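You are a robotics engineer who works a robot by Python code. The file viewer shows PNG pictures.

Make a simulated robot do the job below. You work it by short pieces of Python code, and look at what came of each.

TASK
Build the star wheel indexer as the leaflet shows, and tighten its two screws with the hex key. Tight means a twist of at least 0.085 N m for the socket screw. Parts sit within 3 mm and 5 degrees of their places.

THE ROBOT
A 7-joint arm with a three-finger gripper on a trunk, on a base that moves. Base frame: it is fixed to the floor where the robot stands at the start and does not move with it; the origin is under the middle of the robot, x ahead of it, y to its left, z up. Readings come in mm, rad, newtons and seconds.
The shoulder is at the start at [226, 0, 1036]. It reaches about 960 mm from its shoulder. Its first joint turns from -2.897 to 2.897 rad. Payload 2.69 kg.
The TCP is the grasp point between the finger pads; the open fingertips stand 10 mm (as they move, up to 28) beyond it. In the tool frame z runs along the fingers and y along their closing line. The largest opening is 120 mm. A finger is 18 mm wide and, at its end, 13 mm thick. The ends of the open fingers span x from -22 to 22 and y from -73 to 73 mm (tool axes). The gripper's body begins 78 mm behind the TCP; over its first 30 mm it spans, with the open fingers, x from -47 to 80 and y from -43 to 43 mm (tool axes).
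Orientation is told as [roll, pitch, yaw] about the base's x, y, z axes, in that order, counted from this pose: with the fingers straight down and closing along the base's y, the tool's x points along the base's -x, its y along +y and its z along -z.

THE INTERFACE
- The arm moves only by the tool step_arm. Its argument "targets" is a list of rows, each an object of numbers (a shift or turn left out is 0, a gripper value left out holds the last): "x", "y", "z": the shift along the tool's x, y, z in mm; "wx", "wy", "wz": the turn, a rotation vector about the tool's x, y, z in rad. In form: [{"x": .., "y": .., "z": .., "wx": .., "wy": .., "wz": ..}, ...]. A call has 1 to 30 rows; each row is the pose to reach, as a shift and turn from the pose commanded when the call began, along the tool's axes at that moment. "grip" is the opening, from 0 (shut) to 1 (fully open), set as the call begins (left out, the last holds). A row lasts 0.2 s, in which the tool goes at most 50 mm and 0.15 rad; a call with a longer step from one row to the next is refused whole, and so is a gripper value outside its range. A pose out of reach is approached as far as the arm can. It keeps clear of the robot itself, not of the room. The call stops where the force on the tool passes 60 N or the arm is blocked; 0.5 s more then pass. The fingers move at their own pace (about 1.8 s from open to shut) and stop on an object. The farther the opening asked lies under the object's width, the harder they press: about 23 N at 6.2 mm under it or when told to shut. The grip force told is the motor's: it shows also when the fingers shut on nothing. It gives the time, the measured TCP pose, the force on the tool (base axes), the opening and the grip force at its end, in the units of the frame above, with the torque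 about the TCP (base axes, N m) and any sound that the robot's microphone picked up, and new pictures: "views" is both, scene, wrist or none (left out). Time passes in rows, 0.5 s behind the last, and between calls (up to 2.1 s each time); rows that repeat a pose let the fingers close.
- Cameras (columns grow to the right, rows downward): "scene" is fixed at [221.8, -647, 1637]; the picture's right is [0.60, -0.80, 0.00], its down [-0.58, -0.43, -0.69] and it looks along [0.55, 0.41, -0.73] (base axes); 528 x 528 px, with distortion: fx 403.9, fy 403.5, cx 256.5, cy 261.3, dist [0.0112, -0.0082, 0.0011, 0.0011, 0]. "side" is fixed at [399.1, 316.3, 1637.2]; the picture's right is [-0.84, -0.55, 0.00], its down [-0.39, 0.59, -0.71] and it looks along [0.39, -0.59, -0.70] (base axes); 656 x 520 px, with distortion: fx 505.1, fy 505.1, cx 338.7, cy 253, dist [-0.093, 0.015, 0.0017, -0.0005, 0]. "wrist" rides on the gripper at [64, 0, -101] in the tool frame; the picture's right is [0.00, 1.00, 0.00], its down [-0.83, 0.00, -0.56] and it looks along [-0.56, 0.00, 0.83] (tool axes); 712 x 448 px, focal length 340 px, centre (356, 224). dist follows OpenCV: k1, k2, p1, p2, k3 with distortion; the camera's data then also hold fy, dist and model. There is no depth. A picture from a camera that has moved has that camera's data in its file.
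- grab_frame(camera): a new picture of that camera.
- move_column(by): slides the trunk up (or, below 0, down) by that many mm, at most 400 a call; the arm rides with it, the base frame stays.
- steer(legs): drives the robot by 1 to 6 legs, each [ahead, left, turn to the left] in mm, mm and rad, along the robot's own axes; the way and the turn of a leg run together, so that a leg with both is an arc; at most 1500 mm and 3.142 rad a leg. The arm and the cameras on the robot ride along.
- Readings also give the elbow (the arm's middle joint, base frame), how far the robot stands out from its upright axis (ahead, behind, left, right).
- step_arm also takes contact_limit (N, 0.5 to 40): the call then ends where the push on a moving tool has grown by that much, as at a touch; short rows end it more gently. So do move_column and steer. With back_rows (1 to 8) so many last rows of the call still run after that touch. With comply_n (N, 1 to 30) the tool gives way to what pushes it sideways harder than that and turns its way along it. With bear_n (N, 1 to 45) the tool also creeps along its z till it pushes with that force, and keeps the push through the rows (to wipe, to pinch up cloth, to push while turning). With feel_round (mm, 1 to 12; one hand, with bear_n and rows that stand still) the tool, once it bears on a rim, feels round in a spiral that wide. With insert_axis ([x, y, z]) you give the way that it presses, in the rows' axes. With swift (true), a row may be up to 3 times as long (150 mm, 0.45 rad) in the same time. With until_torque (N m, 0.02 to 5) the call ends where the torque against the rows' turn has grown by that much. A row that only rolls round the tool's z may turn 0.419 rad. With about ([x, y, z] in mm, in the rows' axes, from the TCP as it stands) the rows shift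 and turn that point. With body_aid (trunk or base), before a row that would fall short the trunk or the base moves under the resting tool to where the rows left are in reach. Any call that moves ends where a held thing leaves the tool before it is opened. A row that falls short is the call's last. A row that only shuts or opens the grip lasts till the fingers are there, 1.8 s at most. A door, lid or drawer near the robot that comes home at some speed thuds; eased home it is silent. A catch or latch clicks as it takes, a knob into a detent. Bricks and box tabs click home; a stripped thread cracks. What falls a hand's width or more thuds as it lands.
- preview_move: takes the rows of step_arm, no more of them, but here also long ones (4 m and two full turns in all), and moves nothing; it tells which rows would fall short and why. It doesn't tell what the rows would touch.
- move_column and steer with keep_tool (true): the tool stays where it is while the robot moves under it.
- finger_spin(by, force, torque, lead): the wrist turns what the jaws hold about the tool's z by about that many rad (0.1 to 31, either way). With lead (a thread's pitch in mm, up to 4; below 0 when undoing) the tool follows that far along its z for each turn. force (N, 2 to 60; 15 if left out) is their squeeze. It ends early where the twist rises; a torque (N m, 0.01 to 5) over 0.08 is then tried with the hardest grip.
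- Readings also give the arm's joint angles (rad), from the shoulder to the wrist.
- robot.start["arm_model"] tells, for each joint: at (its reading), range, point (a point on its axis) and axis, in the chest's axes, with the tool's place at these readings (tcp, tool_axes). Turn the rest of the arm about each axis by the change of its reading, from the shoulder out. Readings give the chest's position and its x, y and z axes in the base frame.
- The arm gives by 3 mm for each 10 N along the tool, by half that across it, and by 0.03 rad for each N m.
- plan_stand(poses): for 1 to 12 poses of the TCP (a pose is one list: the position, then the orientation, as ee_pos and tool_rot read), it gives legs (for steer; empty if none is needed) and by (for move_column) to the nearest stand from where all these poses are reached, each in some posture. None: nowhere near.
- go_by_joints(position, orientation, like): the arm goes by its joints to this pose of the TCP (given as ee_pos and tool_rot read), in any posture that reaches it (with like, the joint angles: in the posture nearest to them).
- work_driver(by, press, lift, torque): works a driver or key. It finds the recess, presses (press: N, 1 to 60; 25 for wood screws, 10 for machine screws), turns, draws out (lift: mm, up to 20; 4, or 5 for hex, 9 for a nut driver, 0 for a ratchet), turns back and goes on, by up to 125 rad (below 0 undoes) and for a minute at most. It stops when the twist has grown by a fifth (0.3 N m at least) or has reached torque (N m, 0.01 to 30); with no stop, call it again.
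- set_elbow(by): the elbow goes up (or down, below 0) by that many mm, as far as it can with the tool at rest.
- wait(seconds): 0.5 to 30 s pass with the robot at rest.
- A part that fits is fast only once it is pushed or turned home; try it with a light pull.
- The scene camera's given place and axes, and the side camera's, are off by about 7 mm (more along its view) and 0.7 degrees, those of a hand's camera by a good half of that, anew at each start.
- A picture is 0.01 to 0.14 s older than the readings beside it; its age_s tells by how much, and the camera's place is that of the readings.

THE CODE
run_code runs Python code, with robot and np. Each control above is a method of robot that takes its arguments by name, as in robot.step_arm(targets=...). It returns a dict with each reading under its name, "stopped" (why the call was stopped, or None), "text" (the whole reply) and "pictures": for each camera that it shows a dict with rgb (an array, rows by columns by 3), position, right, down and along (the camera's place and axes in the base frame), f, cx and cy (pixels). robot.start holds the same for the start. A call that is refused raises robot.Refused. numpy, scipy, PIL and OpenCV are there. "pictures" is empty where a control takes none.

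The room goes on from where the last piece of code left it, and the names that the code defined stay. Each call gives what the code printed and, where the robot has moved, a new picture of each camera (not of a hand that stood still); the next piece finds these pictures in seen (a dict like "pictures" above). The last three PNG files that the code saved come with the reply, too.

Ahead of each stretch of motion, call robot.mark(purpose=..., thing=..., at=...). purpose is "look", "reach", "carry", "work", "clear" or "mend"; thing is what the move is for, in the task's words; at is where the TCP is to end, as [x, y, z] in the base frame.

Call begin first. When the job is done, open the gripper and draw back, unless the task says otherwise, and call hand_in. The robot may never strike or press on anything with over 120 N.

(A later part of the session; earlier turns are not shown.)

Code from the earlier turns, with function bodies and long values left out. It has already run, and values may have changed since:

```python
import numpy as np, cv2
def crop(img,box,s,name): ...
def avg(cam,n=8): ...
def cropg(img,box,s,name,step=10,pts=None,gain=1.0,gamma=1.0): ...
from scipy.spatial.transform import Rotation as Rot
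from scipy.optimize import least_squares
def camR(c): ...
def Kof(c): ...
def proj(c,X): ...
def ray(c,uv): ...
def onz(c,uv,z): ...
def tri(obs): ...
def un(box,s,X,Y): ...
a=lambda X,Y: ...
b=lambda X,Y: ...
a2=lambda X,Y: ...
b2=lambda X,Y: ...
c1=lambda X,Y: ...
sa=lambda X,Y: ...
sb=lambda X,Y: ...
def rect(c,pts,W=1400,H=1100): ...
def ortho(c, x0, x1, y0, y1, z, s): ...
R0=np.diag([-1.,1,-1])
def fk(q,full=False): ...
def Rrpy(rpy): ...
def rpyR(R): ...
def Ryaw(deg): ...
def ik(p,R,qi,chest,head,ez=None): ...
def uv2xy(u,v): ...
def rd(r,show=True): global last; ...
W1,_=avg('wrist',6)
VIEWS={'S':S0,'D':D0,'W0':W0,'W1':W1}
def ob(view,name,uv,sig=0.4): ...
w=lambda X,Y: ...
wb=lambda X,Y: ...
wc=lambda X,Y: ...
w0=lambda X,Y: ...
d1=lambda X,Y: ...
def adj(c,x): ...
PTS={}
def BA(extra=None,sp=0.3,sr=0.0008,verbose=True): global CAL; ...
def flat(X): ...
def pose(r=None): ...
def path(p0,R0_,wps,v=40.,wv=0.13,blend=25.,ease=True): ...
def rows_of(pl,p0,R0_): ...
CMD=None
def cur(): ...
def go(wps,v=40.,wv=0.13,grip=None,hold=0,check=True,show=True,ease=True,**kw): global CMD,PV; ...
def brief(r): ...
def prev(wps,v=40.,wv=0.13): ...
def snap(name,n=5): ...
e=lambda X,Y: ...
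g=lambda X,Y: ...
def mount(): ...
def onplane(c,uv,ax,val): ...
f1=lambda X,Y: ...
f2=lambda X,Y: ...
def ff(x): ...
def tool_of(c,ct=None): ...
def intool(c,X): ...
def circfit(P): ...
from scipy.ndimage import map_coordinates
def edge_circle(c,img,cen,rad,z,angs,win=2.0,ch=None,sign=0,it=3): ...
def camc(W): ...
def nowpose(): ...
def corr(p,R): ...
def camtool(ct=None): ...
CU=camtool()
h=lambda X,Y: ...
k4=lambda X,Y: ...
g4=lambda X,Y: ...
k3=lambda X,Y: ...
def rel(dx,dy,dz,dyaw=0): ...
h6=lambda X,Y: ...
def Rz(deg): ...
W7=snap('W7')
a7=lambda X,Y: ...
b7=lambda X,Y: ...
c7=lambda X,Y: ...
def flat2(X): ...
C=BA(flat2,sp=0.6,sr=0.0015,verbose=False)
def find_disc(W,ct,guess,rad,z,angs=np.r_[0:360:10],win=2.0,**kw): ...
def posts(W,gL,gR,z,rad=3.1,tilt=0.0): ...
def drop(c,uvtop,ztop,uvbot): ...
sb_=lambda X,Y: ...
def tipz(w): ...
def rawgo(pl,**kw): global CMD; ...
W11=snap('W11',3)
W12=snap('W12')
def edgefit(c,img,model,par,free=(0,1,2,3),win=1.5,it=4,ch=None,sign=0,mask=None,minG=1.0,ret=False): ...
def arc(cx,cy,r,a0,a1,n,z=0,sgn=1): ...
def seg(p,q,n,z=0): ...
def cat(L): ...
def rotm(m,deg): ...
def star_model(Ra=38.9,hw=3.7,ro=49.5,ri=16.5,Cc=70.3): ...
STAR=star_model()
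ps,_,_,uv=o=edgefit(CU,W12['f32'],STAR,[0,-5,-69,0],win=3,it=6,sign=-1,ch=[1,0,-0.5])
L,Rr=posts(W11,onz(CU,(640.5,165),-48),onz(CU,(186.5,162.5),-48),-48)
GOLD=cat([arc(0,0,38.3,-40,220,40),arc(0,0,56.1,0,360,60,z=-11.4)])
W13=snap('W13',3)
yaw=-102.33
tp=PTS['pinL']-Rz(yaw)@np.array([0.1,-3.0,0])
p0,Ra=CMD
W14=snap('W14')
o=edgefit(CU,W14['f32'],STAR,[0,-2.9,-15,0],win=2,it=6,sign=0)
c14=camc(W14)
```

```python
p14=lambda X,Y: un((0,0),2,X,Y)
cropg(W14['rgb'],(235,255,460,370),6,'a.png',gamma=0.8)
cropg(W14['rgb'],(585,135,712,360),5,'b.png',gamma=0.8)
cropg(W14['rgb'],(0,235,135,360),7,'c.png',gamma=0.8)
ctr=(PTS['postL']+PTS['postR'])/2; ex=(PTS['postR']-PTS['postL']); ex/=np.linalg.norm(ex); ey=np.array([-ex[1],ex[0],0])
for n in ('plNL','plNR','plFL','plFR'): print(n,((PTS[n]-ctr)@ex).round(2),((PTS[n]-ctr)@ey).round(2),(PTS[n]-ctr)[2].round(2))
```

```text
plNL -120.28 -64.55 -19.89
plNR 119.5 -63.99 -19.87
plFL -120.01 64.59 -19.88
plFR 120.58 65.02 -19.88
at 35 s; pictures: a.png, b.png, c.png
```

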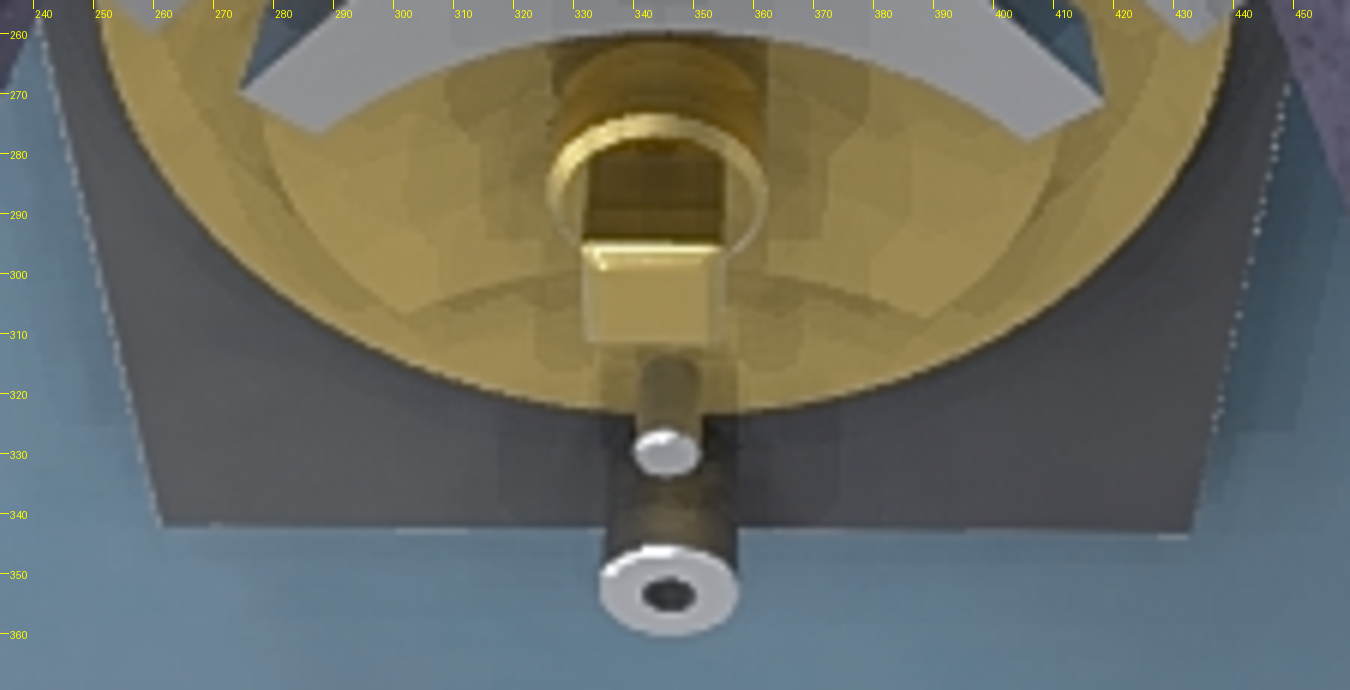

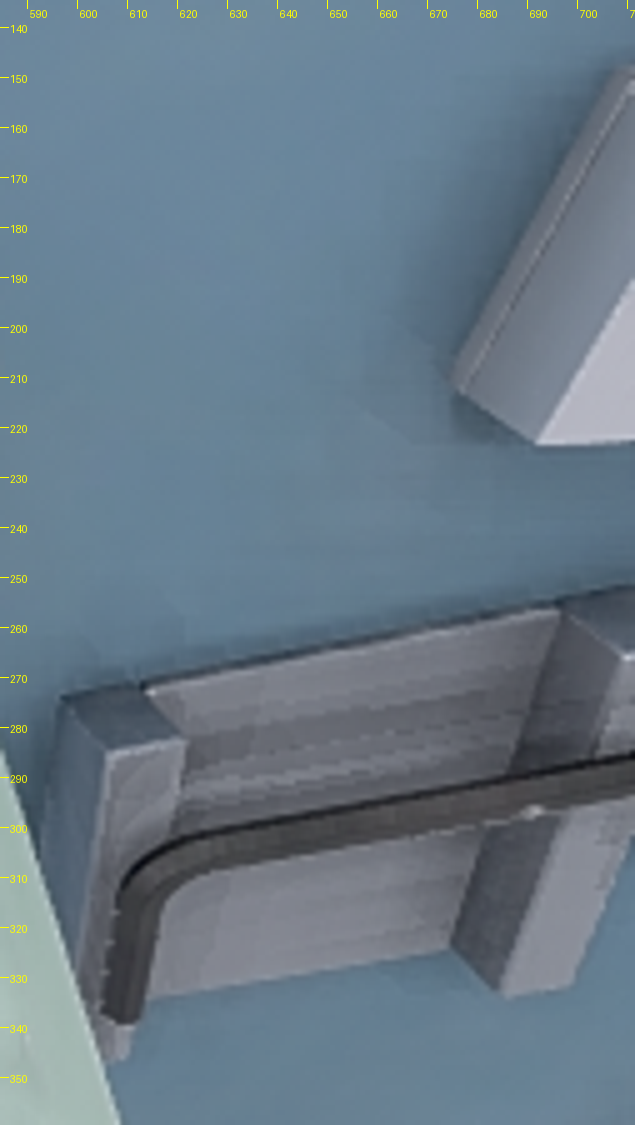

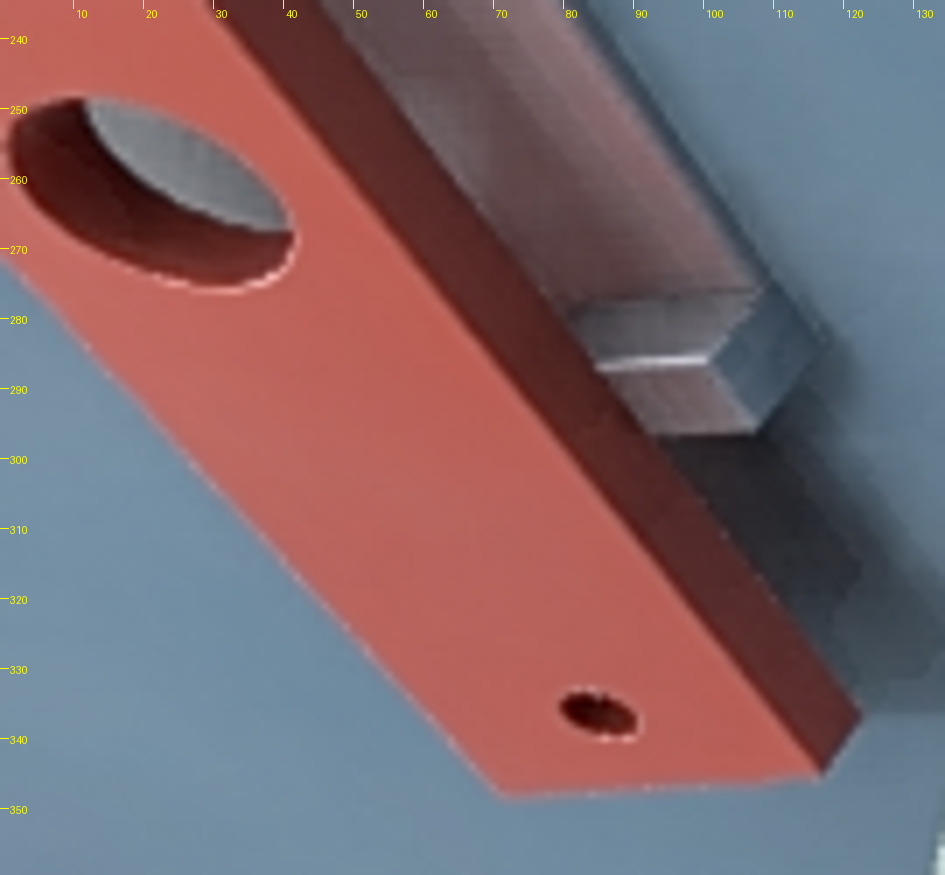

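```python
a14=lambda X,Y: un((235,255),6,X,Y); b14=lambda X,Y: un((585,135),5,X,Y); c14_=lambda X,Y: un((0,235),7,X,Y); b12=lambda X,Y: un((210,245),6,X,Y)
for k,p in {'postR':a14(669,594),'plNR':a14(160,527),'plFR':a14(1191,537),'brR':c14_(599,714),'blk3':b14(536,445)}.items(): ob('W14',k,p,0.3)
ob('W14','keyShort',b14(120,1020),0.8)
def holeuv(c,W,n,rad,win=1.5):
    cc,r_,sd=edge_circle(c,W['f32'],PTS[n],rad,PTS[n][2],np.r_[0:360:10],win=win); return proj(c,cc)[0],r_,sd
o=holeuv(camc(W14),W14,'brHR',10.5,3); print(o); ob('W14','brHR',o[0],0.5)
ob('W12','brL',b12(286,225),0.3); ob('W12','brHL',b12(288,616),0.5); ob('W12','brHR',b12(288,906),0.5)
ps=edgefit(CU,W12['f32'],STAR,[0,-5,-69,0],win=3,it=6,sign=-1,ch=[1,0,-0.5])[0]; ob('W12','starC',proj(CU,ps[:3])[0],0.3)
ps=edgefit(C['W1'],W1['f32'],STAR,[692.3,-287.35,866,2.3],free=(0,1,3),sign=-1,ch=[1,0,0])[0]; ob('W1','starC',proj(C['W1'],ps[:3])[0],0.3)
ob('S','starC',np.mean([c1(727,845),c1(833,826)],0),0.5)
L,Rr=posts(W11,onz(CU,(640.5,165),-48),onz(CU,(186.5,162.5),-48),-48); ob('W11','postL',proj(CU,L)[0],0.2); ob('W11','postR',proj(CU,Rr)[0],0.2)
ob('W11','plFL',p14(1187,498),0.6); ob('W11','blk3',p14(751,746),0.6); ob('W11','blk4',p14(848,743),0.6)
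def flat3(X):
    r=flat2(X); c_=(X['postL']+X['postR'])/2; ex=X['postR']-X['postL']; ex=ex/np.linalg.norm(ex); ey=np.array([-ex[1],ex[0],0])
    A=np.array([[(X[n]-c_)@ex*sx,(X[n]-c_)@ey*sy] for n,sx,sy in(('plNL',-1,-1),('plNR',1,-1),('plFL',-1,1),('plFR',1,1))]); r+=list(((A-A.mean(0))/0.15).ravel())
    r+=[(np.linalg.norm(X['brL']-X['brR'])-np.linalg.norm(X['postL']-X['postR']))/0.1,(np.linalg.norm(X['brHL']-X['brHR'])-np.linalg.norm(X['pinL']-X['pinR']))/0.1]
    r+=list((X['brL']+X['brR']-X['brHL']-X['brHR'])[:2]/0.15)
    return r
for v in ('W3','W5','W6','W8','W9','W10','W13'): VIEWS.pop(v,None)
C=BA(flat3,sp=0.7,sr=0.0015)
for n in ('postL','pinL','pinR','postR'): print(n,(R0@intool(C['W14'],PTS[n])).round(2))
print(tool_of(C['W14'])[0],np.degrees(rpyR(tool_of(C['W14'])[1])),CMD[0])
```

```text
(array([ 21.20856014, 262.46609029]), np.float64(10.461323066321794), np.float64(0.12877019483237717))
S [ 5.96 -1.84 -5.1 ] [-0.018 -0.513 -0.047]
D [-3.15  2.96 -5.98] [ 0.564 -0.127 -0.114]
W [2.36 0.07 1.64] [0.117 0.123 0.277]
sdW [0.53 1.75 2.59] [0.084 0.08  0.091]
S rms 0.25 [0. 0. 0.] []
D rms 0.28 [0. 0. 0.] [('gc2', [0.3, 1.0])]
W0 rms 0.4 [ 0.06  0.27 -0.04] [('gtop', [0.5, 1.1])]
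W1 rms 0.26 [-0.14 -0.43  0.28] []
W2 rms 0.11 [-0.28 -0.37 -0.37] []
W4 rms 0.7 [ 0.76  0.52 -0.3 ] [('scrF', [1.6, -1.1]), ('scrN', [2.0, -0.7])]
W7 rms 0.39 [-0.5   0.   -0.16] [('scrN', [-0.3, -1.3])]
W11 rms 0.12 [ 0.28 -0.24  1.36] []
W12 rms 0.12 [ 0.07 -0.22  0.22] []
W14 rms 0.18 [-0.06  0.5  -0.61] []
blk1 [1103.9 -554.6  863.1] [1.2 0.9 3.2]
blk2 [1098.6 -594.6  863.1] [1.2 1.1 3.2]
blk3 [1010.  -581.   863.1] [0.9 0.8 3.2]
blk4 [1016.1 -541.6  863.1] [0.9 0.7 3.2]
brHL [ 629.2 -454.6  869. ] [0.6 0.6 3.1]
brHR [ 621.7 -524.7  869. ] [0.6 0.7 3.1]
brL [ 636.7 -385.2  869. ] [0.5 0.6 3.1]
brR [ 614.3 -594.2  869. ] [0.7 0.7 3.1]
gA [782.9  20.6 857.6] [0.9 1.  3.2]
gB [815.7   8.  858.3] [0.9 1.  3.3]
gC [860.3  30.  857.3] [1.  1.1 3.3]
gD [871.6  61.7 858.6] [1.1 1.1 3.3]
gE [849.9 106.1 858.3] [1.1 1.1 3.3]
gc1 [ 797.3 -186.3  866.4] [0.7 0.6 3.3]
gc2 [ 847.5 -169.4  866.4] [0.9 0.6 3.3]
gpin [ 830.2 -199.2  864.9] [0.8 0.6 3.3]
green [816.7  63.5 870.1] [0.9 0.9 3.2]
gtop [ 815.3 -151.9  887. ] [0.8 0.6 3.3]
keyBend [ 983.1 -647.7  862.7] [2.8 2.  4.4]
keyShort [ 982.6 -677.1  864.9] [1.3 1.3 3.3]
keyTip [1071.6 -635.9  865.3] [2.5 2.  3.9]
knob [ 965.7 -439.7  875.6] [2.  1.3 3.6]
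pinL [ 827.3 -495.2  885.7] [0.6 0.5 3.1]
pinR [ 812.3 -564.1  885.7] [0.6 0.6 3.2]
plFL [ 908.3 -426.1  862.6] [0.6 0.6 3.2]
plFR [ 857.3 -660.8  862.7] [0.7 0.7 3.2]
plNL [ 782.3 -398.6  862.7] [0.5 0.5 3.2]
plNR [ 731.3 -633.2  862.7] [0.7 0.7 3.2]
postL [ 842.2 -427.   882.4] [0.5 0.5 3.1]
postR [ 797.4 -632.3  882.4] [0.7 0.7 3.1]
scrF [1078.  -570.7  868.7] [1.4 1.1 3.3]
scrN [1034.8 -564.3  868.7] [1.2 1.  3.3]
starC [ 692.1 -287.2  864.9] [0.5 0.6 3.4]
stop [ 692.8 -286.9  886. ] [0.8 0.6 4.5]
postL [-71.93  -5.78 -42.31]
pinL [ -2.09  -5.51 -39.36]
pinR [ 68.41  -5.26 -39.71]
postR [138.24  -4.99 -43.33]
[ 832.34361827 -498.26145149  925.08793848] [-1.00102308e-01 -2.72290407e-01 -1.02501999e+02] [ 830.96985698 -496.28276433  925.        ]
at 35 s; pictures: none, as the robot has not moved
```

```python
def plate_model(parts):
    L=[]
    hx,hy=120.1,64.6
    if 'endR' in parts: L.append(seg((hx,-hy+3),(hx,-14),8)); L.append(seg((hx,14),(hx,hy-3),8))
    if 'sidesR' in parts: L.append(seg((hx-2,hy),(55,hy),10)); L.append(seg((55,-hy),(hx-2,-hy),10))
    if 'sidesL' in parts: L.append(seg((-45,hy),(-95,hy),10)); L.append(seg((-95,-hy),(-45,-hy),10))
    if 'postR' in parts: L.append(arc(105.1,0,3.12,0,345,24,z=19.7))
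    if 'postL' in parts: L.append(arc(-105.1,0,3.12,0,345,24,z=19.7))
    if 'flangeR' in parts: L.append(arc(35.25,0,56.1,-95,-10,14,z=5.2)); L.append(arc(35.25,0,56.1,10,95,14,z=5.2))
    return cat(L)
PM=plate_model(['endR','sidesR','sidesL','postR','flangeR'])
def plate_in_tool(W,PM,g,free=(0,1,2,3),**kw):
    o=edgefit(CU,W['f32'],PM,g,free=free,win=2,it=5,**kw); par=o[0]
    R=Rot.from_euler('zxy',np.radians(par[3:6])).as_matrix()
    return par,(lambda X: R@np.array(X,float)+par[:3]),o
g14=[33.15,-5.4,-62.6,0.2,0,0.28]
par,T,o=plate_in_tool(W14,PM,g14); print(par.round(2),o[1],T((-35.25,0,23)).round(2))
par,T,o=plate_in_tool(W14,PM,g14,free=(0,1,2,3,4,5)); print(par.round(2),o[1],T((-35.25,0,23)).round(2))
go([rel(-2.2,-2.4,-5,0.3)],v=4,hold=1)
W15=snap('W15',4); VIEWS.pop('W15')
for fr in ((0,1,2,3),(0,1,2,3,4,5)):
    par,T,o=plate_in_tool(W15,PM,[35.4,-3,-57.6,0,0,0.28],free=fr); print(par.round(2),o[1],T((-35.25,0,23)).round(2))
cropg(W15['rgb'],(150,0,540,400),3,'a.png',pts=o[3],step=20)
```

```text
[ 33.42  -5.08 -62.69   0.11   0.     0.28] 0.2316897478473743 [ -1.72  -5.14 -39.51]
[ 3.411e+01 -5.150e+00 -6.280e+01  1.400e-01  6.000e-02  5.200e-01] 0.22464549256632746 [ -0.93  -5.26 -39.48]
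t 35.9 pos [828.9, -493.3, 919.6] rpy [   0.     -0.4  -101.93] F [-1.0, 0.3, -3.7] T [-0.01, -0.06, 0.0] w 71.7 gf 22.3 stop None
   q [-0.857, 1.808, 1.422, 1.899, -1.847, -1.625, 0.496] elbow [694.1, -156.6, 1122.8] chest [298.8, -317.2, 1034.8]
   | joints allow a turn about the tool's z of: [2.443, -3.491]
W15 cam in tool [  64.18    0.4  -101.25] [ 4.3e-03  1.0e+00 -2.0e-04]
[ 36.94  -2.88 -57.97  -0.38   0.     0.28] 0.25549933187533236 [  1.8   -2.64 -34.8 ]
[ 37.99  -2.93 -58.06  -0.38  -0.13   0.68] 0.19082533429162357 [  3.02  -2.64 -34.65]
at 36 s; pictures: scene, wrist, side, a.png
```

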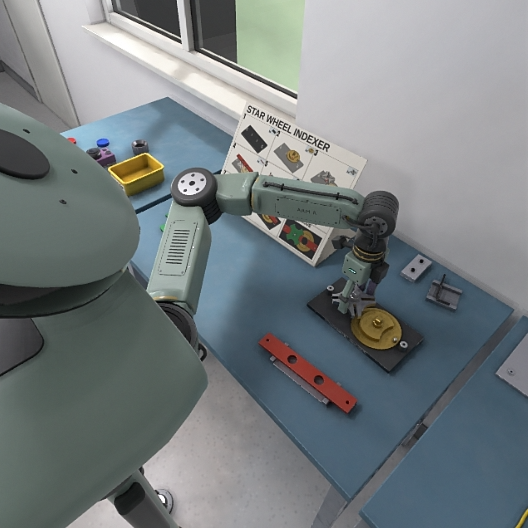

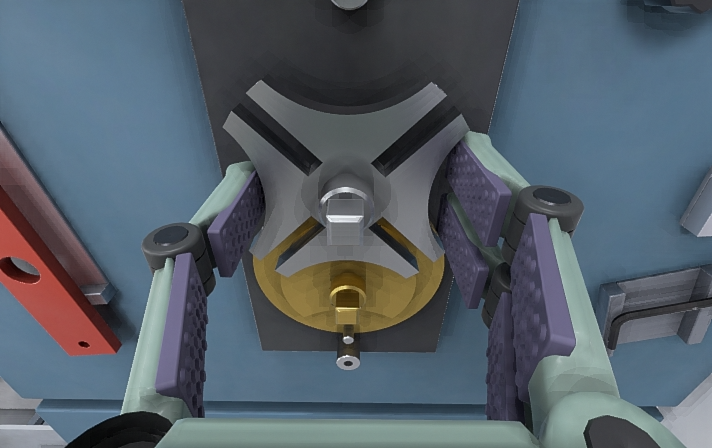

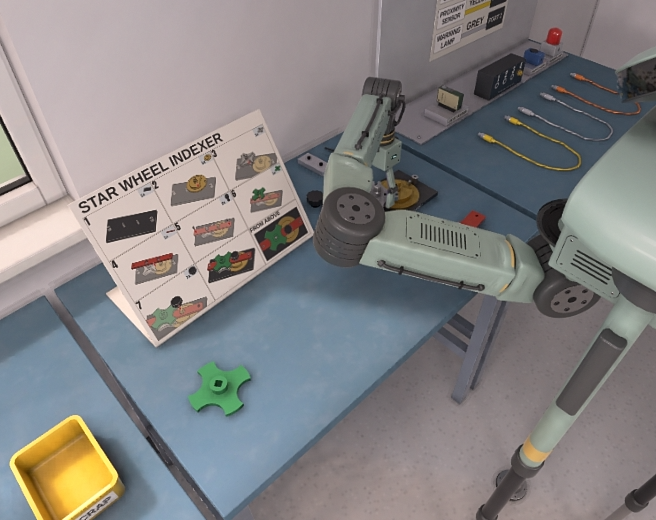

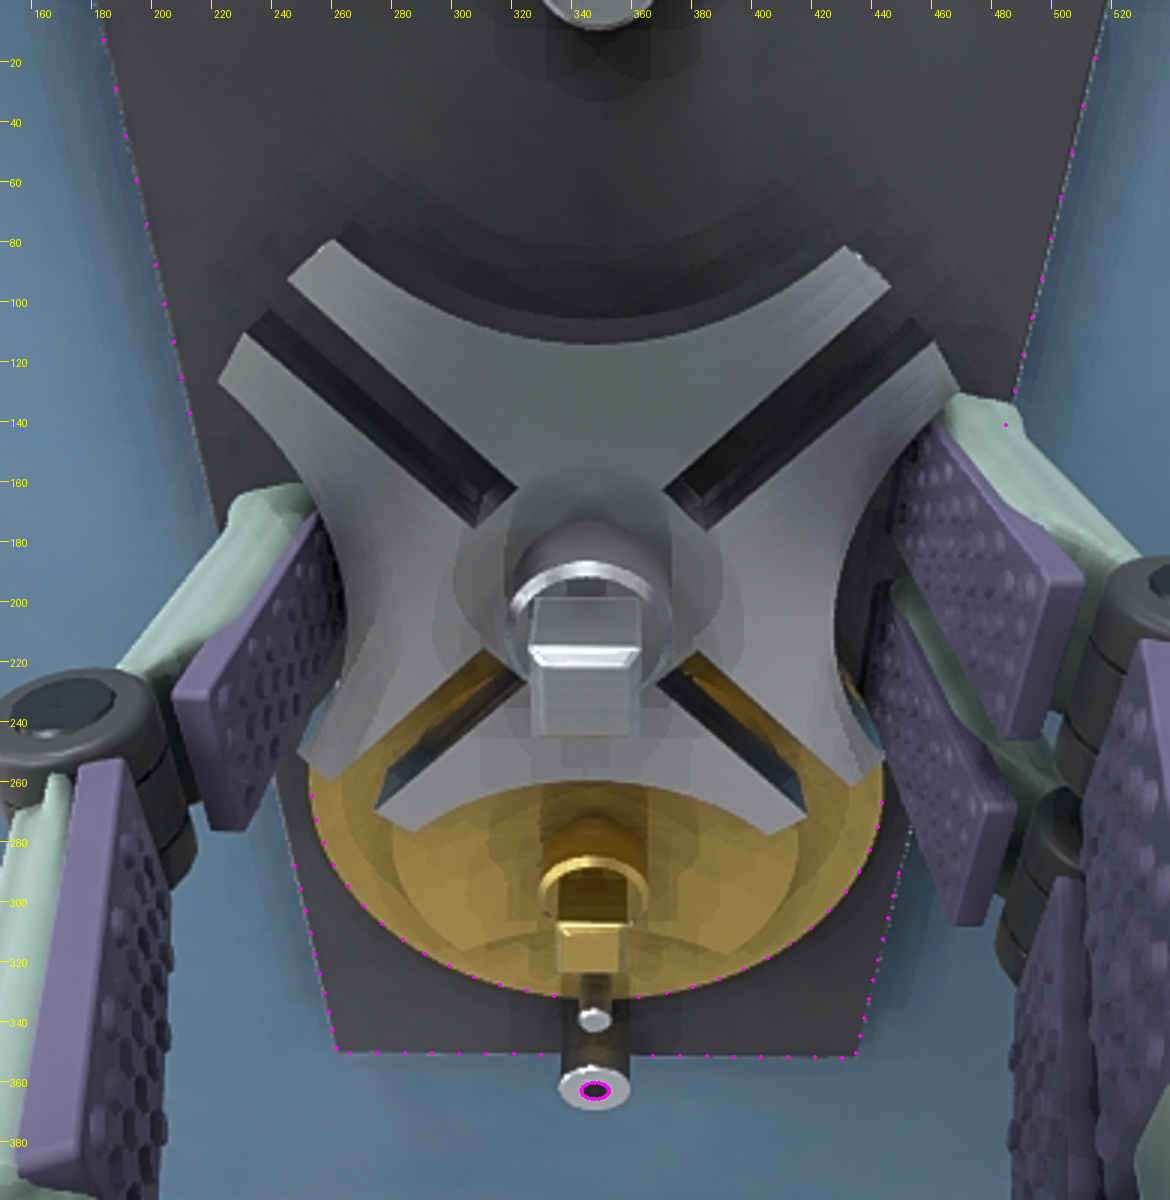

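```python
print(edge_circle(C['W7'],W7['f32'],PTS['postL'],8,PTS['postL'][2]-0.4,np.r_[0:360:10],win=1.0))
print(edge_circle(C['W11'],W11['f32'],PTS['postR'],8,PTS['postR'][2]-0.4,np.r_[0:360:10],win=1.0))
cropg(W15['rgb'],(320,0,380,25),20,'a.png',step=5)
for row in (8.5,9.5): print(onz(CU,(348.5,row),-38.0))
```

```text
(array([ 842.06119224, -427.01563227,  882.04680567]), np.float64(8.070883466379145), np.float64(0.06569976674303316))
(array([ 797.3491359 , -632.14931442,  882.01968656]), np.float64(7.971031592878853), np.float64(0.10869828183132815))
[-59.95233501  -2.44390686 -38.        ]
[-59.66453949  -2.44492683 -38.        ]
at 36 s; pictures: a.png
```

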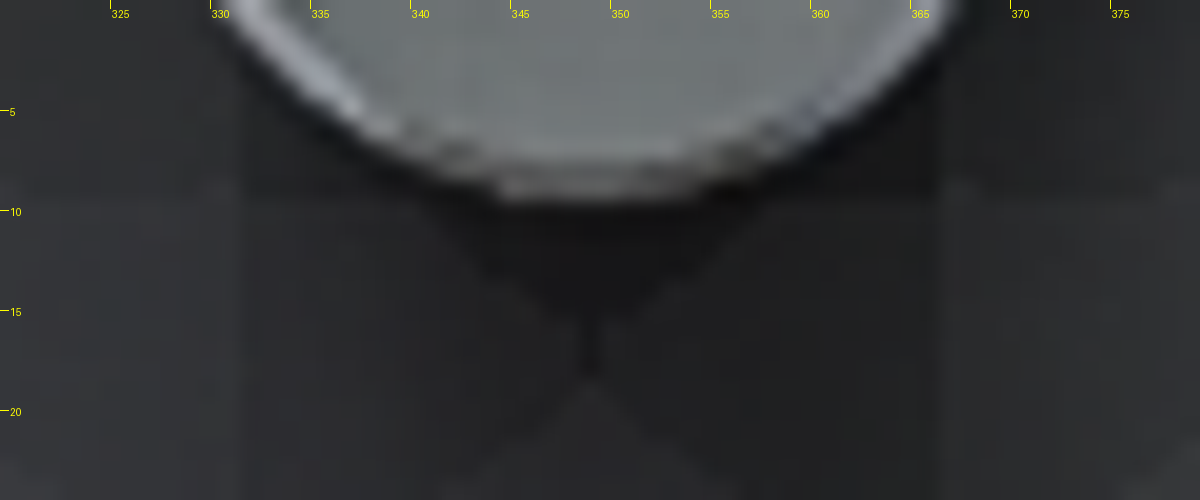

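```python
go([rel(1.2,0.2,-1.0,-0.15),rel(1.2,0.2,-31,-0.15)],v=4,contact_limit=6)
W16=snap('W16',4); VIEWS.pop('W16')
dz=919.6-last['ee_pos'][2]
par,T,o=plate_in_tool(W16,PM,[35.4,-3,-58+dz,0,0,0.4]); print(par.round(2),o[1],T((-35.25,0,23)).round(2))
o=edgefit(CU,W16['f32'],STAR,[0,-2.9,-15,0],win=2,it=6,sign=0); print(o[:3])
```

```text
t 38.5 pos [829.1, -494.4, 893.7] rpy [   0.     -0.4  -101.93] F [0.8, -0.2, -1.4] T [0.0, -0.02, -0.02] w 71.7 gf 22.5 stop stopped in row 10: the force on the tool changed by as much as was asked; the commanded pose now lies on the row's line, as far along as the tool got
   q [-0.852, 1.766, 1.461, 1.922, -1.796, -1.599, 0.482] elbow [696.3, -155.0, 1107.9] chest [298.7, -317.2, 1034.7]
   | joints allow a turn about the tool's z of: [2.443, -3.491]
   | stopped in row 10: the force on the tool changed by as much as was asked; the commanded pose now lies on the row's line, as far along as the tool got
W16 cam in tool [ 63.12   0.21 -99.94] [0.0044 1.     0.0013]
[ 35.62  -2.95 -31.18  -0.39   0.     0.4 ] 0.26752455306782097 [ 0.53 -2.71 -7.94]
(array([  0.46862635,  -2.99040669, -14.84965675,  -0.13795543,
         0.        ,   0.        ]), np.float64(0.39505220222041354), 128)
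at 39 s; pictures: scene, wrist, side
```

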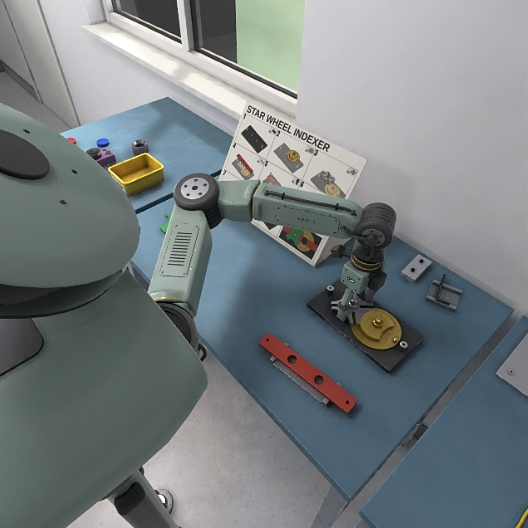

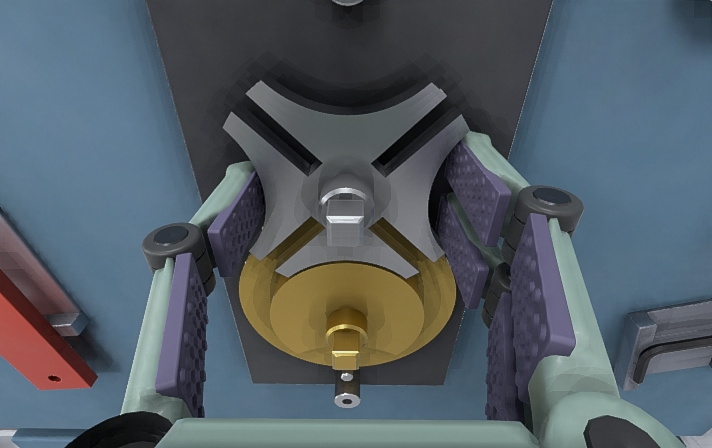

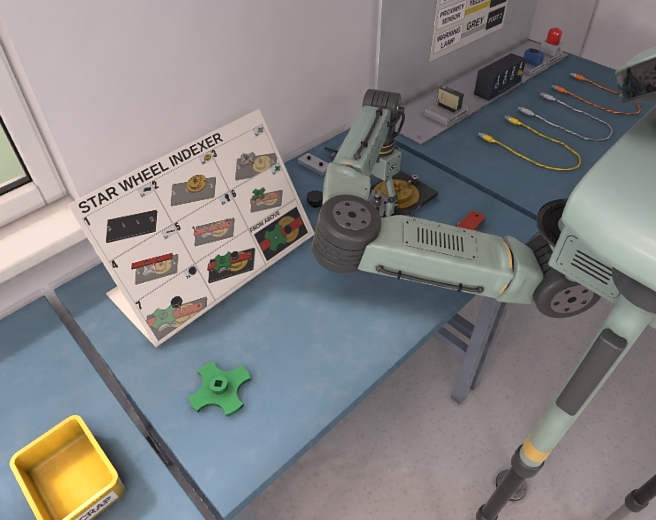

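```python
p0,Ra=cur()
robot.mark(purpose='clear',thing='star wheel',at=[float(p0[0]),float(p0[1]),935])
Ra=Ryaw(-102.1)
pl=[(p0,cur()[1])]+path(p0,cur()[1],[(p0+[0,0,42],Ra)],v=25)
rawgo(pl,grip=84/120)
W17=snap('W17',3); VIEWS.pop('W17')
bc=(PTS['brL']+PTS['brR'])/2; bd=PTS['brR']-PTS['brL']; byaw=np.degrees(np.arctan2(bd[1],bd[0])); print(bc,byaw)
robot.mark(purpose='reach',thing='red bridge',at=[float(bc[0]),float(bc[1]),889])
wps=[(CMD[0]+[-30,0,10],Ra),((bc[0],bc[1],930),Ryaw(byaw))]
prev(wps+[((bc[0],bc[1],888),Ryaw(byaw))])
go(wps,grip=58/120)
W18=snap('W18'); cropg(W18['rgb'],(0,0,712,448),2,'a.png',step=50,gamma=0.8); cropg(W17['rgb'],(0,0,712,448),2,'b.png',step=50,gamma=0.8)
```

```text
t 40.4 pos [828.8, -494.8, 936.2] rpy [ 6.0000e-02  2.3000e-01 -1.0239e+02] F [-0.3, -0.4, -0.3] T [0.03, 0.0, 0.01] w 84.5 gf 0.1 stop None
   q [-0.846, 1.817, 1.396, 1.887, -1.857, -1.658, 0.499] elbow [695.3, -160.1, 1130.3] chest [297.3, -317.2, 1036.2]
   | joints allow a turn about the tool's z of: [2.443, -3.491]
W17 cam in tool [ 64.09   0.14 -99.54] [0.0042 1.     0.001 ]
[ 625.48690165 -489.6625887   868.99525823] -96.12851953191478
8 rows: every row is in reach
t 42.3 pos [625.7, -489.7, 930.2] rpy [ 4.000e-01 -6.000e-02 -9.643e+01] F [0.5, 0.2, -0.2] T [-0.01, 0.0, -0.01] w 57.4 gf 0.1 stop None
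   q [-0.974, 1.887, 1.206, 2.475, -2.042, -1.538, -0.084] elbow [663.9, -131.6, 1159.7] chest [297.2, -317.2, 1036.7]
   | joints allow a turn about the tool's z of: [3.142, -2.967]
W18 cam in tool [ 63.85   0.23 -99.46] [0.0061 1.     0.002 ]
at 42 s; pictures: scene, wrist, side, a.png, b.png
```

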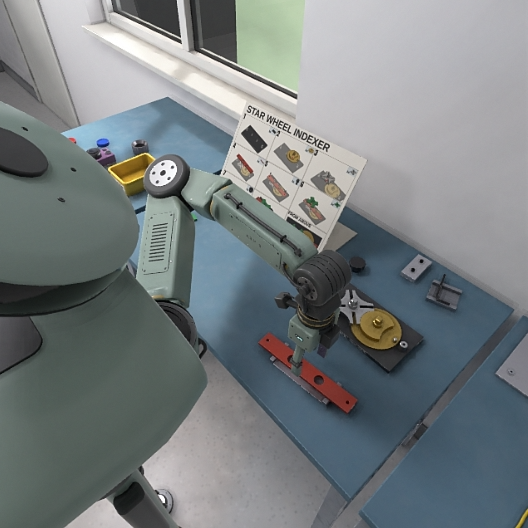

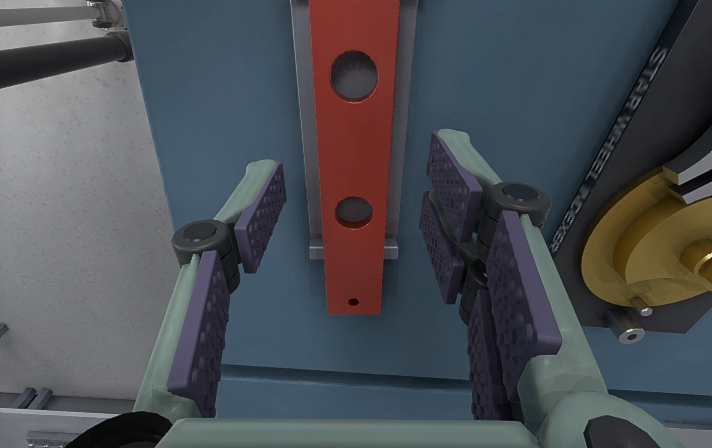

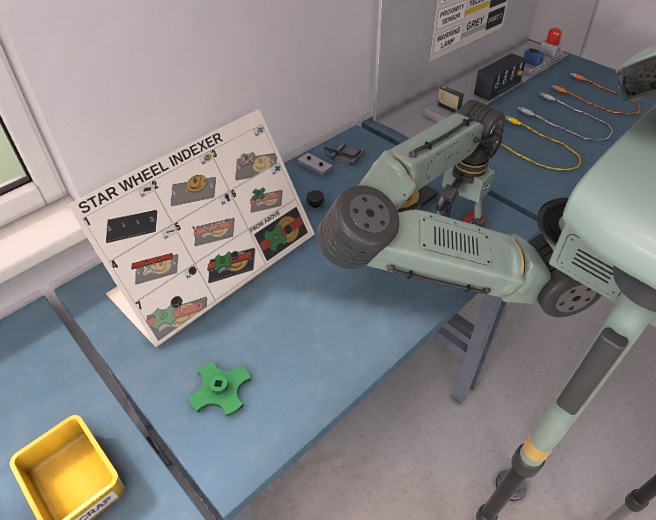

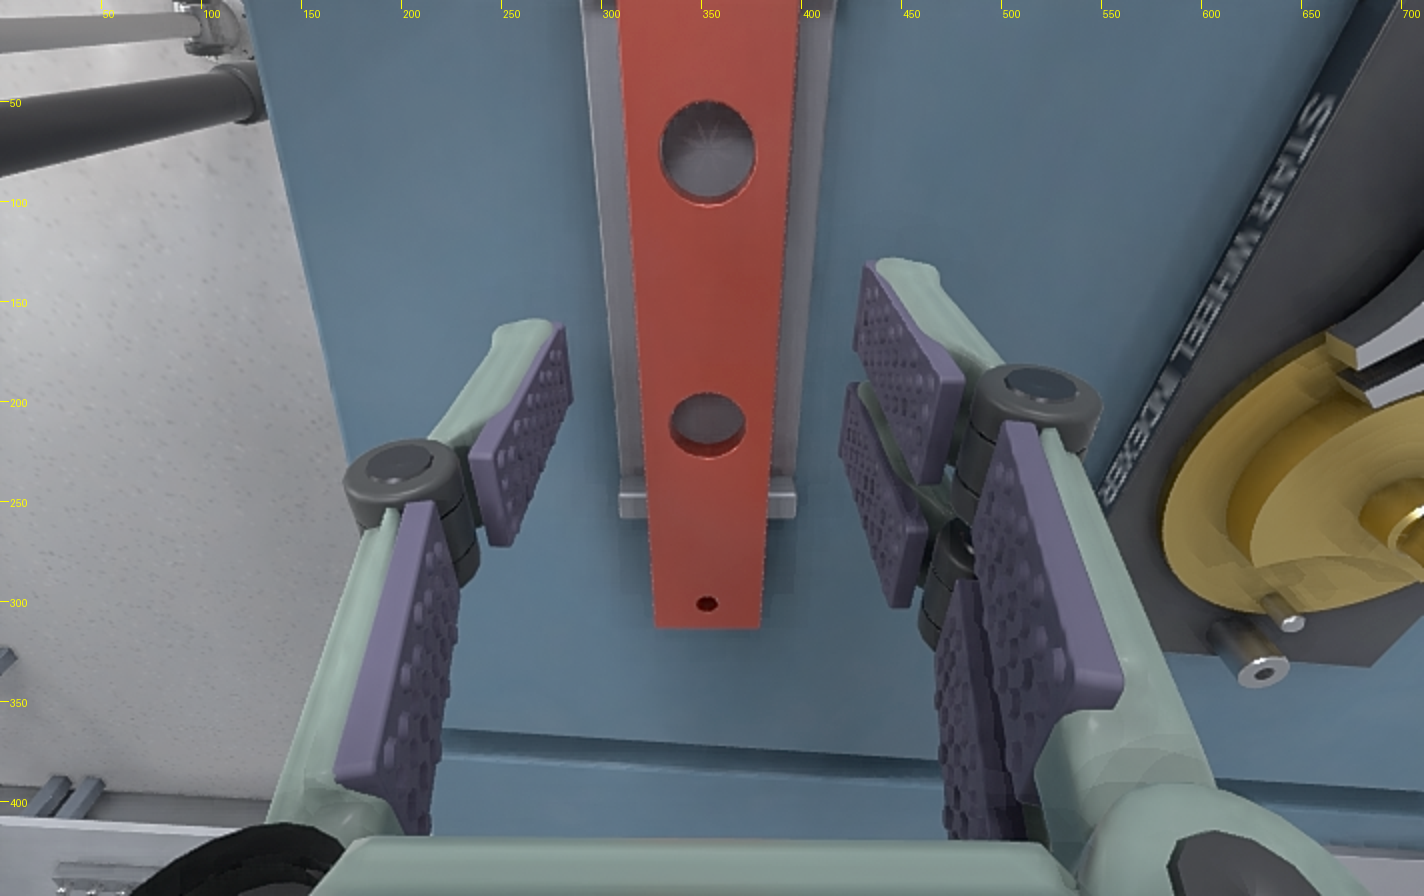

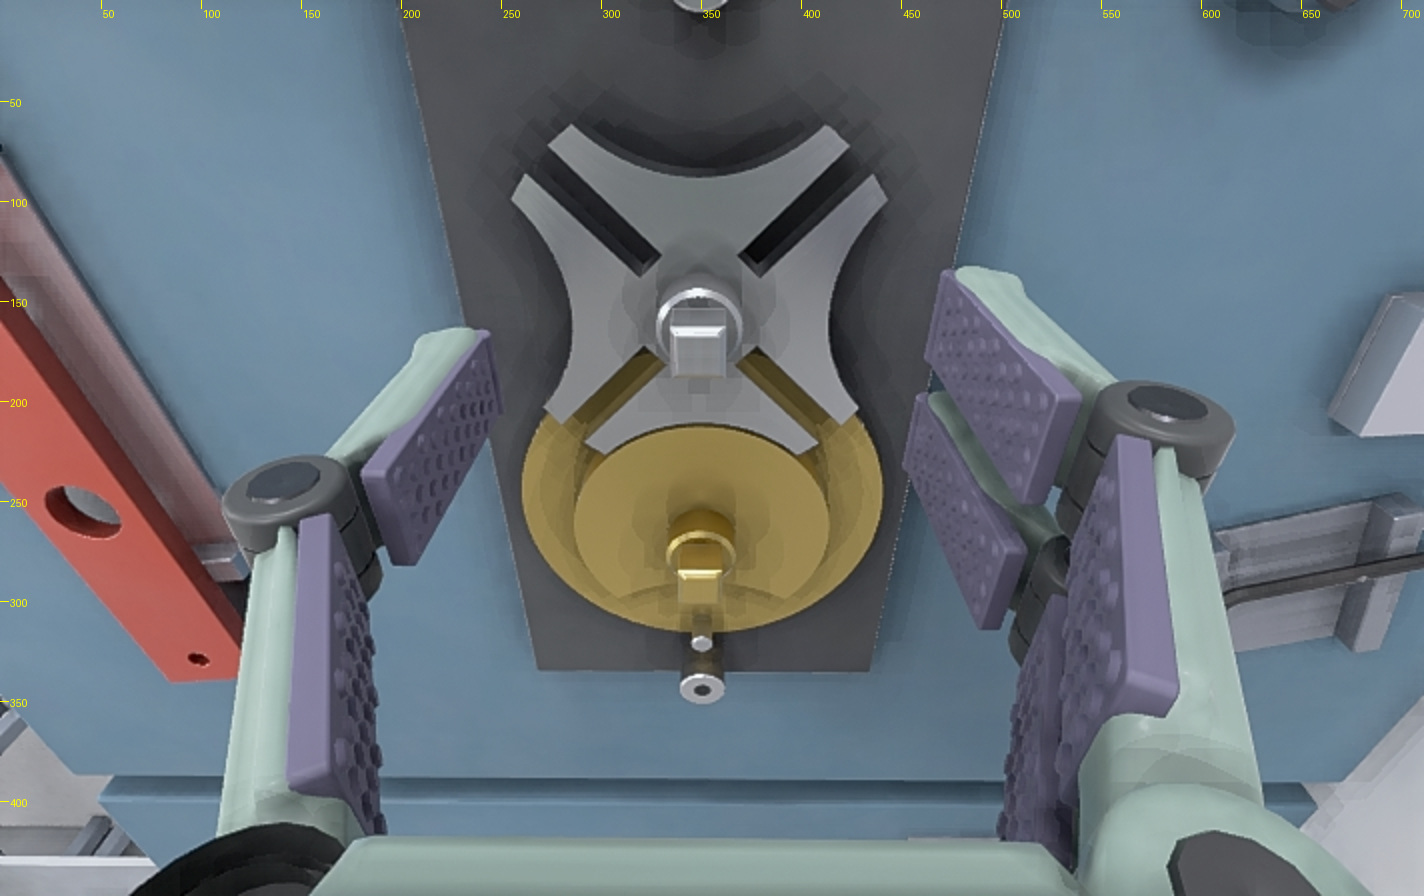

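```python
print('bridge thick',drop(C['W14'],c14_(824,775),869,c14_(864,717)), np.linalg.norm(onz(C['W14'],c14_(824,775),869)-onz(C['W14'],c14_(499,798),869)))
BR=cat([arc(-35.25,0,10.5,0,350,36),arc(35.25,0,10.5,0,350,36),arc(105.1,0,3.3,0,340,18),seg((-55,18),(110,18),20),seg((110,-18),(-55,-18),20)])
o=edgefit(CU,W18['f32'],BR,[0,0,-61,0],win=2.5,it=6); print(o[:3]); pb=o[0]
cropg(W18['rgb'],(270,0,440,330),4,'a.png',pts=o[3])
go([rel(pb[0],pb[1],-20,pb[3]),rel(pb[0],pb[1],pb[2]+tipz(36)-8.6,pb[3])],v=22)
go([CMD],grip=0.0,hold=1,ease=False)
W19=snap('W19',3); VIEWS.pop('W19')
o=edgefit(CU,W19['f32'],BR,[0,0,-20.5,0],win=2.5,it=6); print(o[:3]); pbh=o[0]
cropg(W19['rgb'],(240,0,480,400),3,'b.png',pts=o[3],step=20)
```

```text
bridge thick (np.float64(7.25), np.float64(0.04)) 36.25082864556461
(array([  1.11115805,  -0.76736173, -60.88580061,   0.22019976,
         0.        ,   0.        ]), np.float64(0.29191443661489325), 130)
t 43.5 pos [623.1, -491.3, 889.2] rpy [ 6.000e-02  6.000e-02 -9.649e+01] F [0.8, -0.3, -0.1] T [-0.01, -0.03, 0.03] w 57.4 gf 0.0 stop None
   q [-0.951, 1.848, 1.326, 2.519, -1.927, -1.484, -0.119] elbow [673.3, -131.1, 1144.4] chest [297.3, -317.1, 1036.6]
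   | joints allow a turn about the tool's z of: [3.142, -2.967]
t 44.7 pos [623.1, -491.4, 889.3] rpy [ 1.700e-01 -6.000e-02 -9.649e+01] F [0.7, 0.1, -0.3] T [-0.01, -0.01, 0.0] w 36.0 gf 23.0 stop None
   q [-0.953, 1.848, 1.325, 2.519, -1.927, -1.484, -0.119] elbow [673.3, -131.1, 1144.4] chest [297.3, -317.2, 1036.6]
   | mean force: [0.01, 0.09, -0.02]
   | joints allow a turn about the tool's z of: [3.142, -2.967]
W19 cam in tool [  64.16    0.75 -101.76] [0.0074 1.     0.002 ]
(array([ -0.58579652,  -0.0916955 , -21.49639608,   0.07895743,
         0.        ,   0.        ]), np.float64(0.3691142385824129), 130)
at 45 s; pictures: scene, wrist, side, a.png, b.png
```

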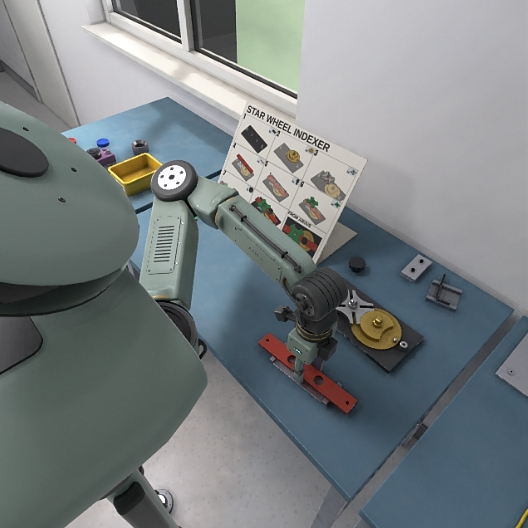

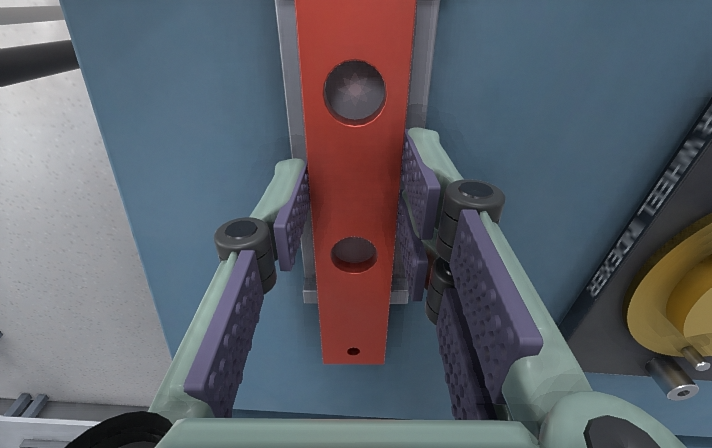

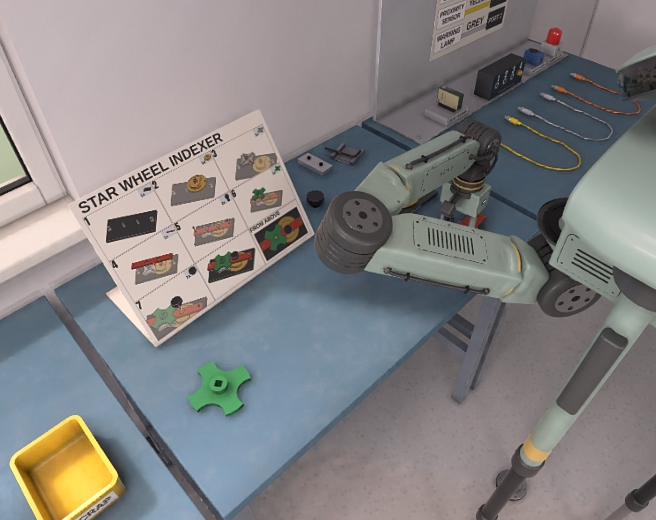

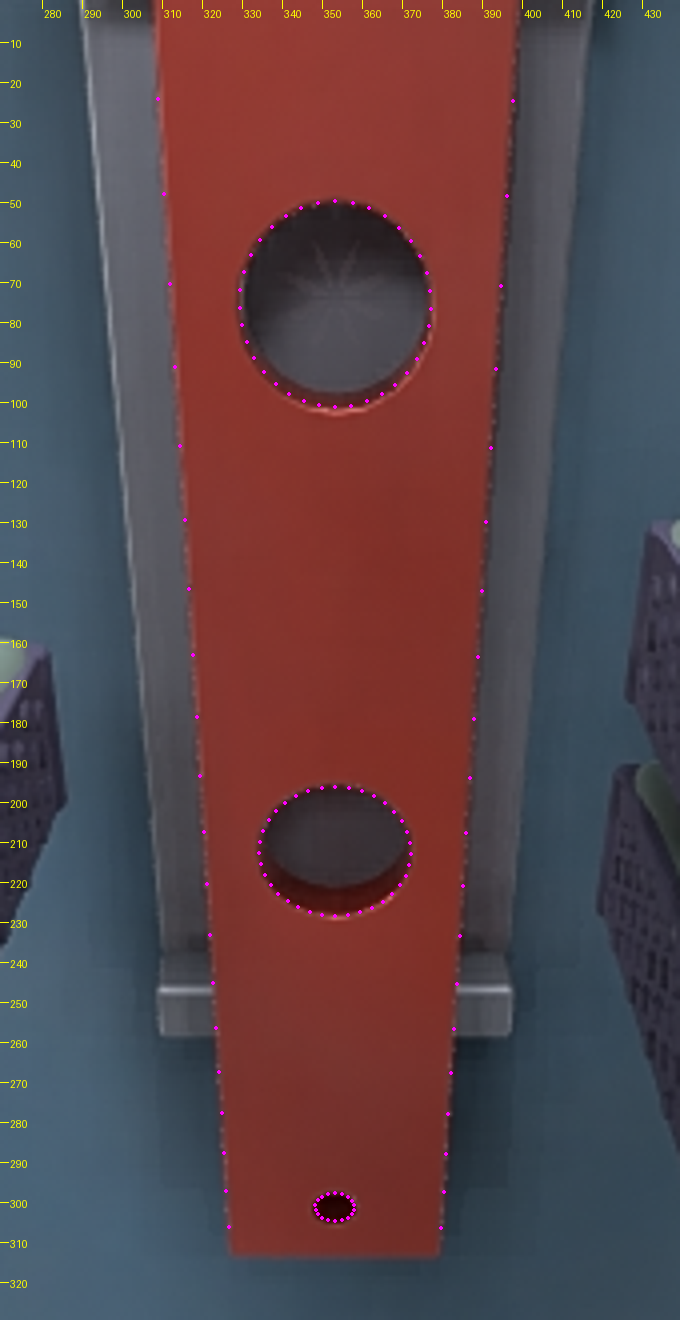

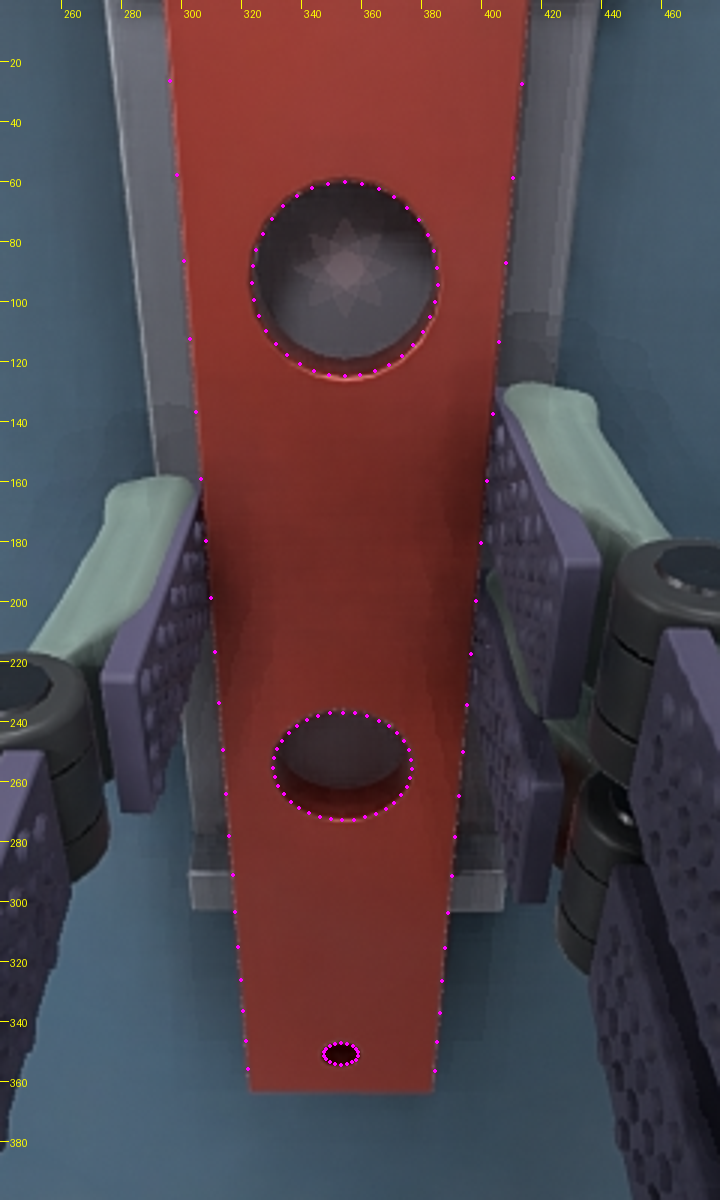

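```python
PC=(PTS['postL']+PTS['postR'])/2; d=PTS['postR']-PTS['postL']; PYAW=np.degrees(np.arctan2(d[1],d[0])); print(PC,PYAW)
yaw=PYAW-pbh[3]; tp=PC-Rz(yaw)@np.array([pbh[0],pbh[1],0]); tp[2]=936
robot.mark(purpose='carry',thing='red bridge',at=[float(tp[0]),float(tp[1]),911])
p0,Ra=CMD
go([(p0+[3,0,22],Ra),(p0+[60,-12,50],Ryaw(-98)),(tp,Ryaw(yaw))],v=26,hold=1)
W20=snap('W20',4); VIEWS.pop('W20')
ob_=edgefit(CU,W20['f32'],BR,pbh,win=1.5,it=6,ch=[1,-1,0]); print(ob_[:3])
PM2=plate_model(['sidesR','sidesL','endR'])
PM2=cat([seg((120.1,-61),(120.1,-30),8),seg((120.1,30),(120.1,61),8),seg((118,64.6),(75,64.6),8),seg((75,-64.6),(118,-64.6),8),seg((-20,64.6),(-60,64.6),8),seg((-60,-64.6),(-20,-64.6),8),arc(35.25,0,56.1,-100,-35,12,z=5.2),arc(35.25,0,56.1,35,100,12,z=5.2)])
par,T,o=plate_in_tool(W20,PM2,[0,0,-73,0,0,0]); print(par.round(2),o[1])
cropg(W20['rgb'],(0,0,712,448),2,'a.png',pts=o[3],step=50)
```

```text
[ 819.79551111 -529.64683509  882.43324612] -102.28700972119152
t 47.4 pos [818.4, -531.8, 935.7] rpy [  -0.23    0.11 -102.44] F [0.1, 0.7, -1.2] T [0.02, -0.01, -0.01] w 36.0 gf 22.6 stop None
   q [-0.756, 1.841, 1.41, 1.864, -1.88, -1.644, 0.435] elbow [706.6, -190.4, 1132.8] chest [298.1, -317.6, 1033.6]
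   | joints allow a turn about the tool's z of: [2.618, -3.491]
W20 cam in tool [  63.24    0.32 -101.98] [0.0058 1.     0.001 ]
(array([ -0.70143058,  -0.15538138, -21.60305083,   0.03624989,
         0.        ,   0.        ]), np.float64(0.22488705765136846), 130)
[ -2.14   0.15 -73.95  -0.12   0.     0.  ] 0.2885470938978262
at 47 s; pictures: scene, wrist, side, a.png
```

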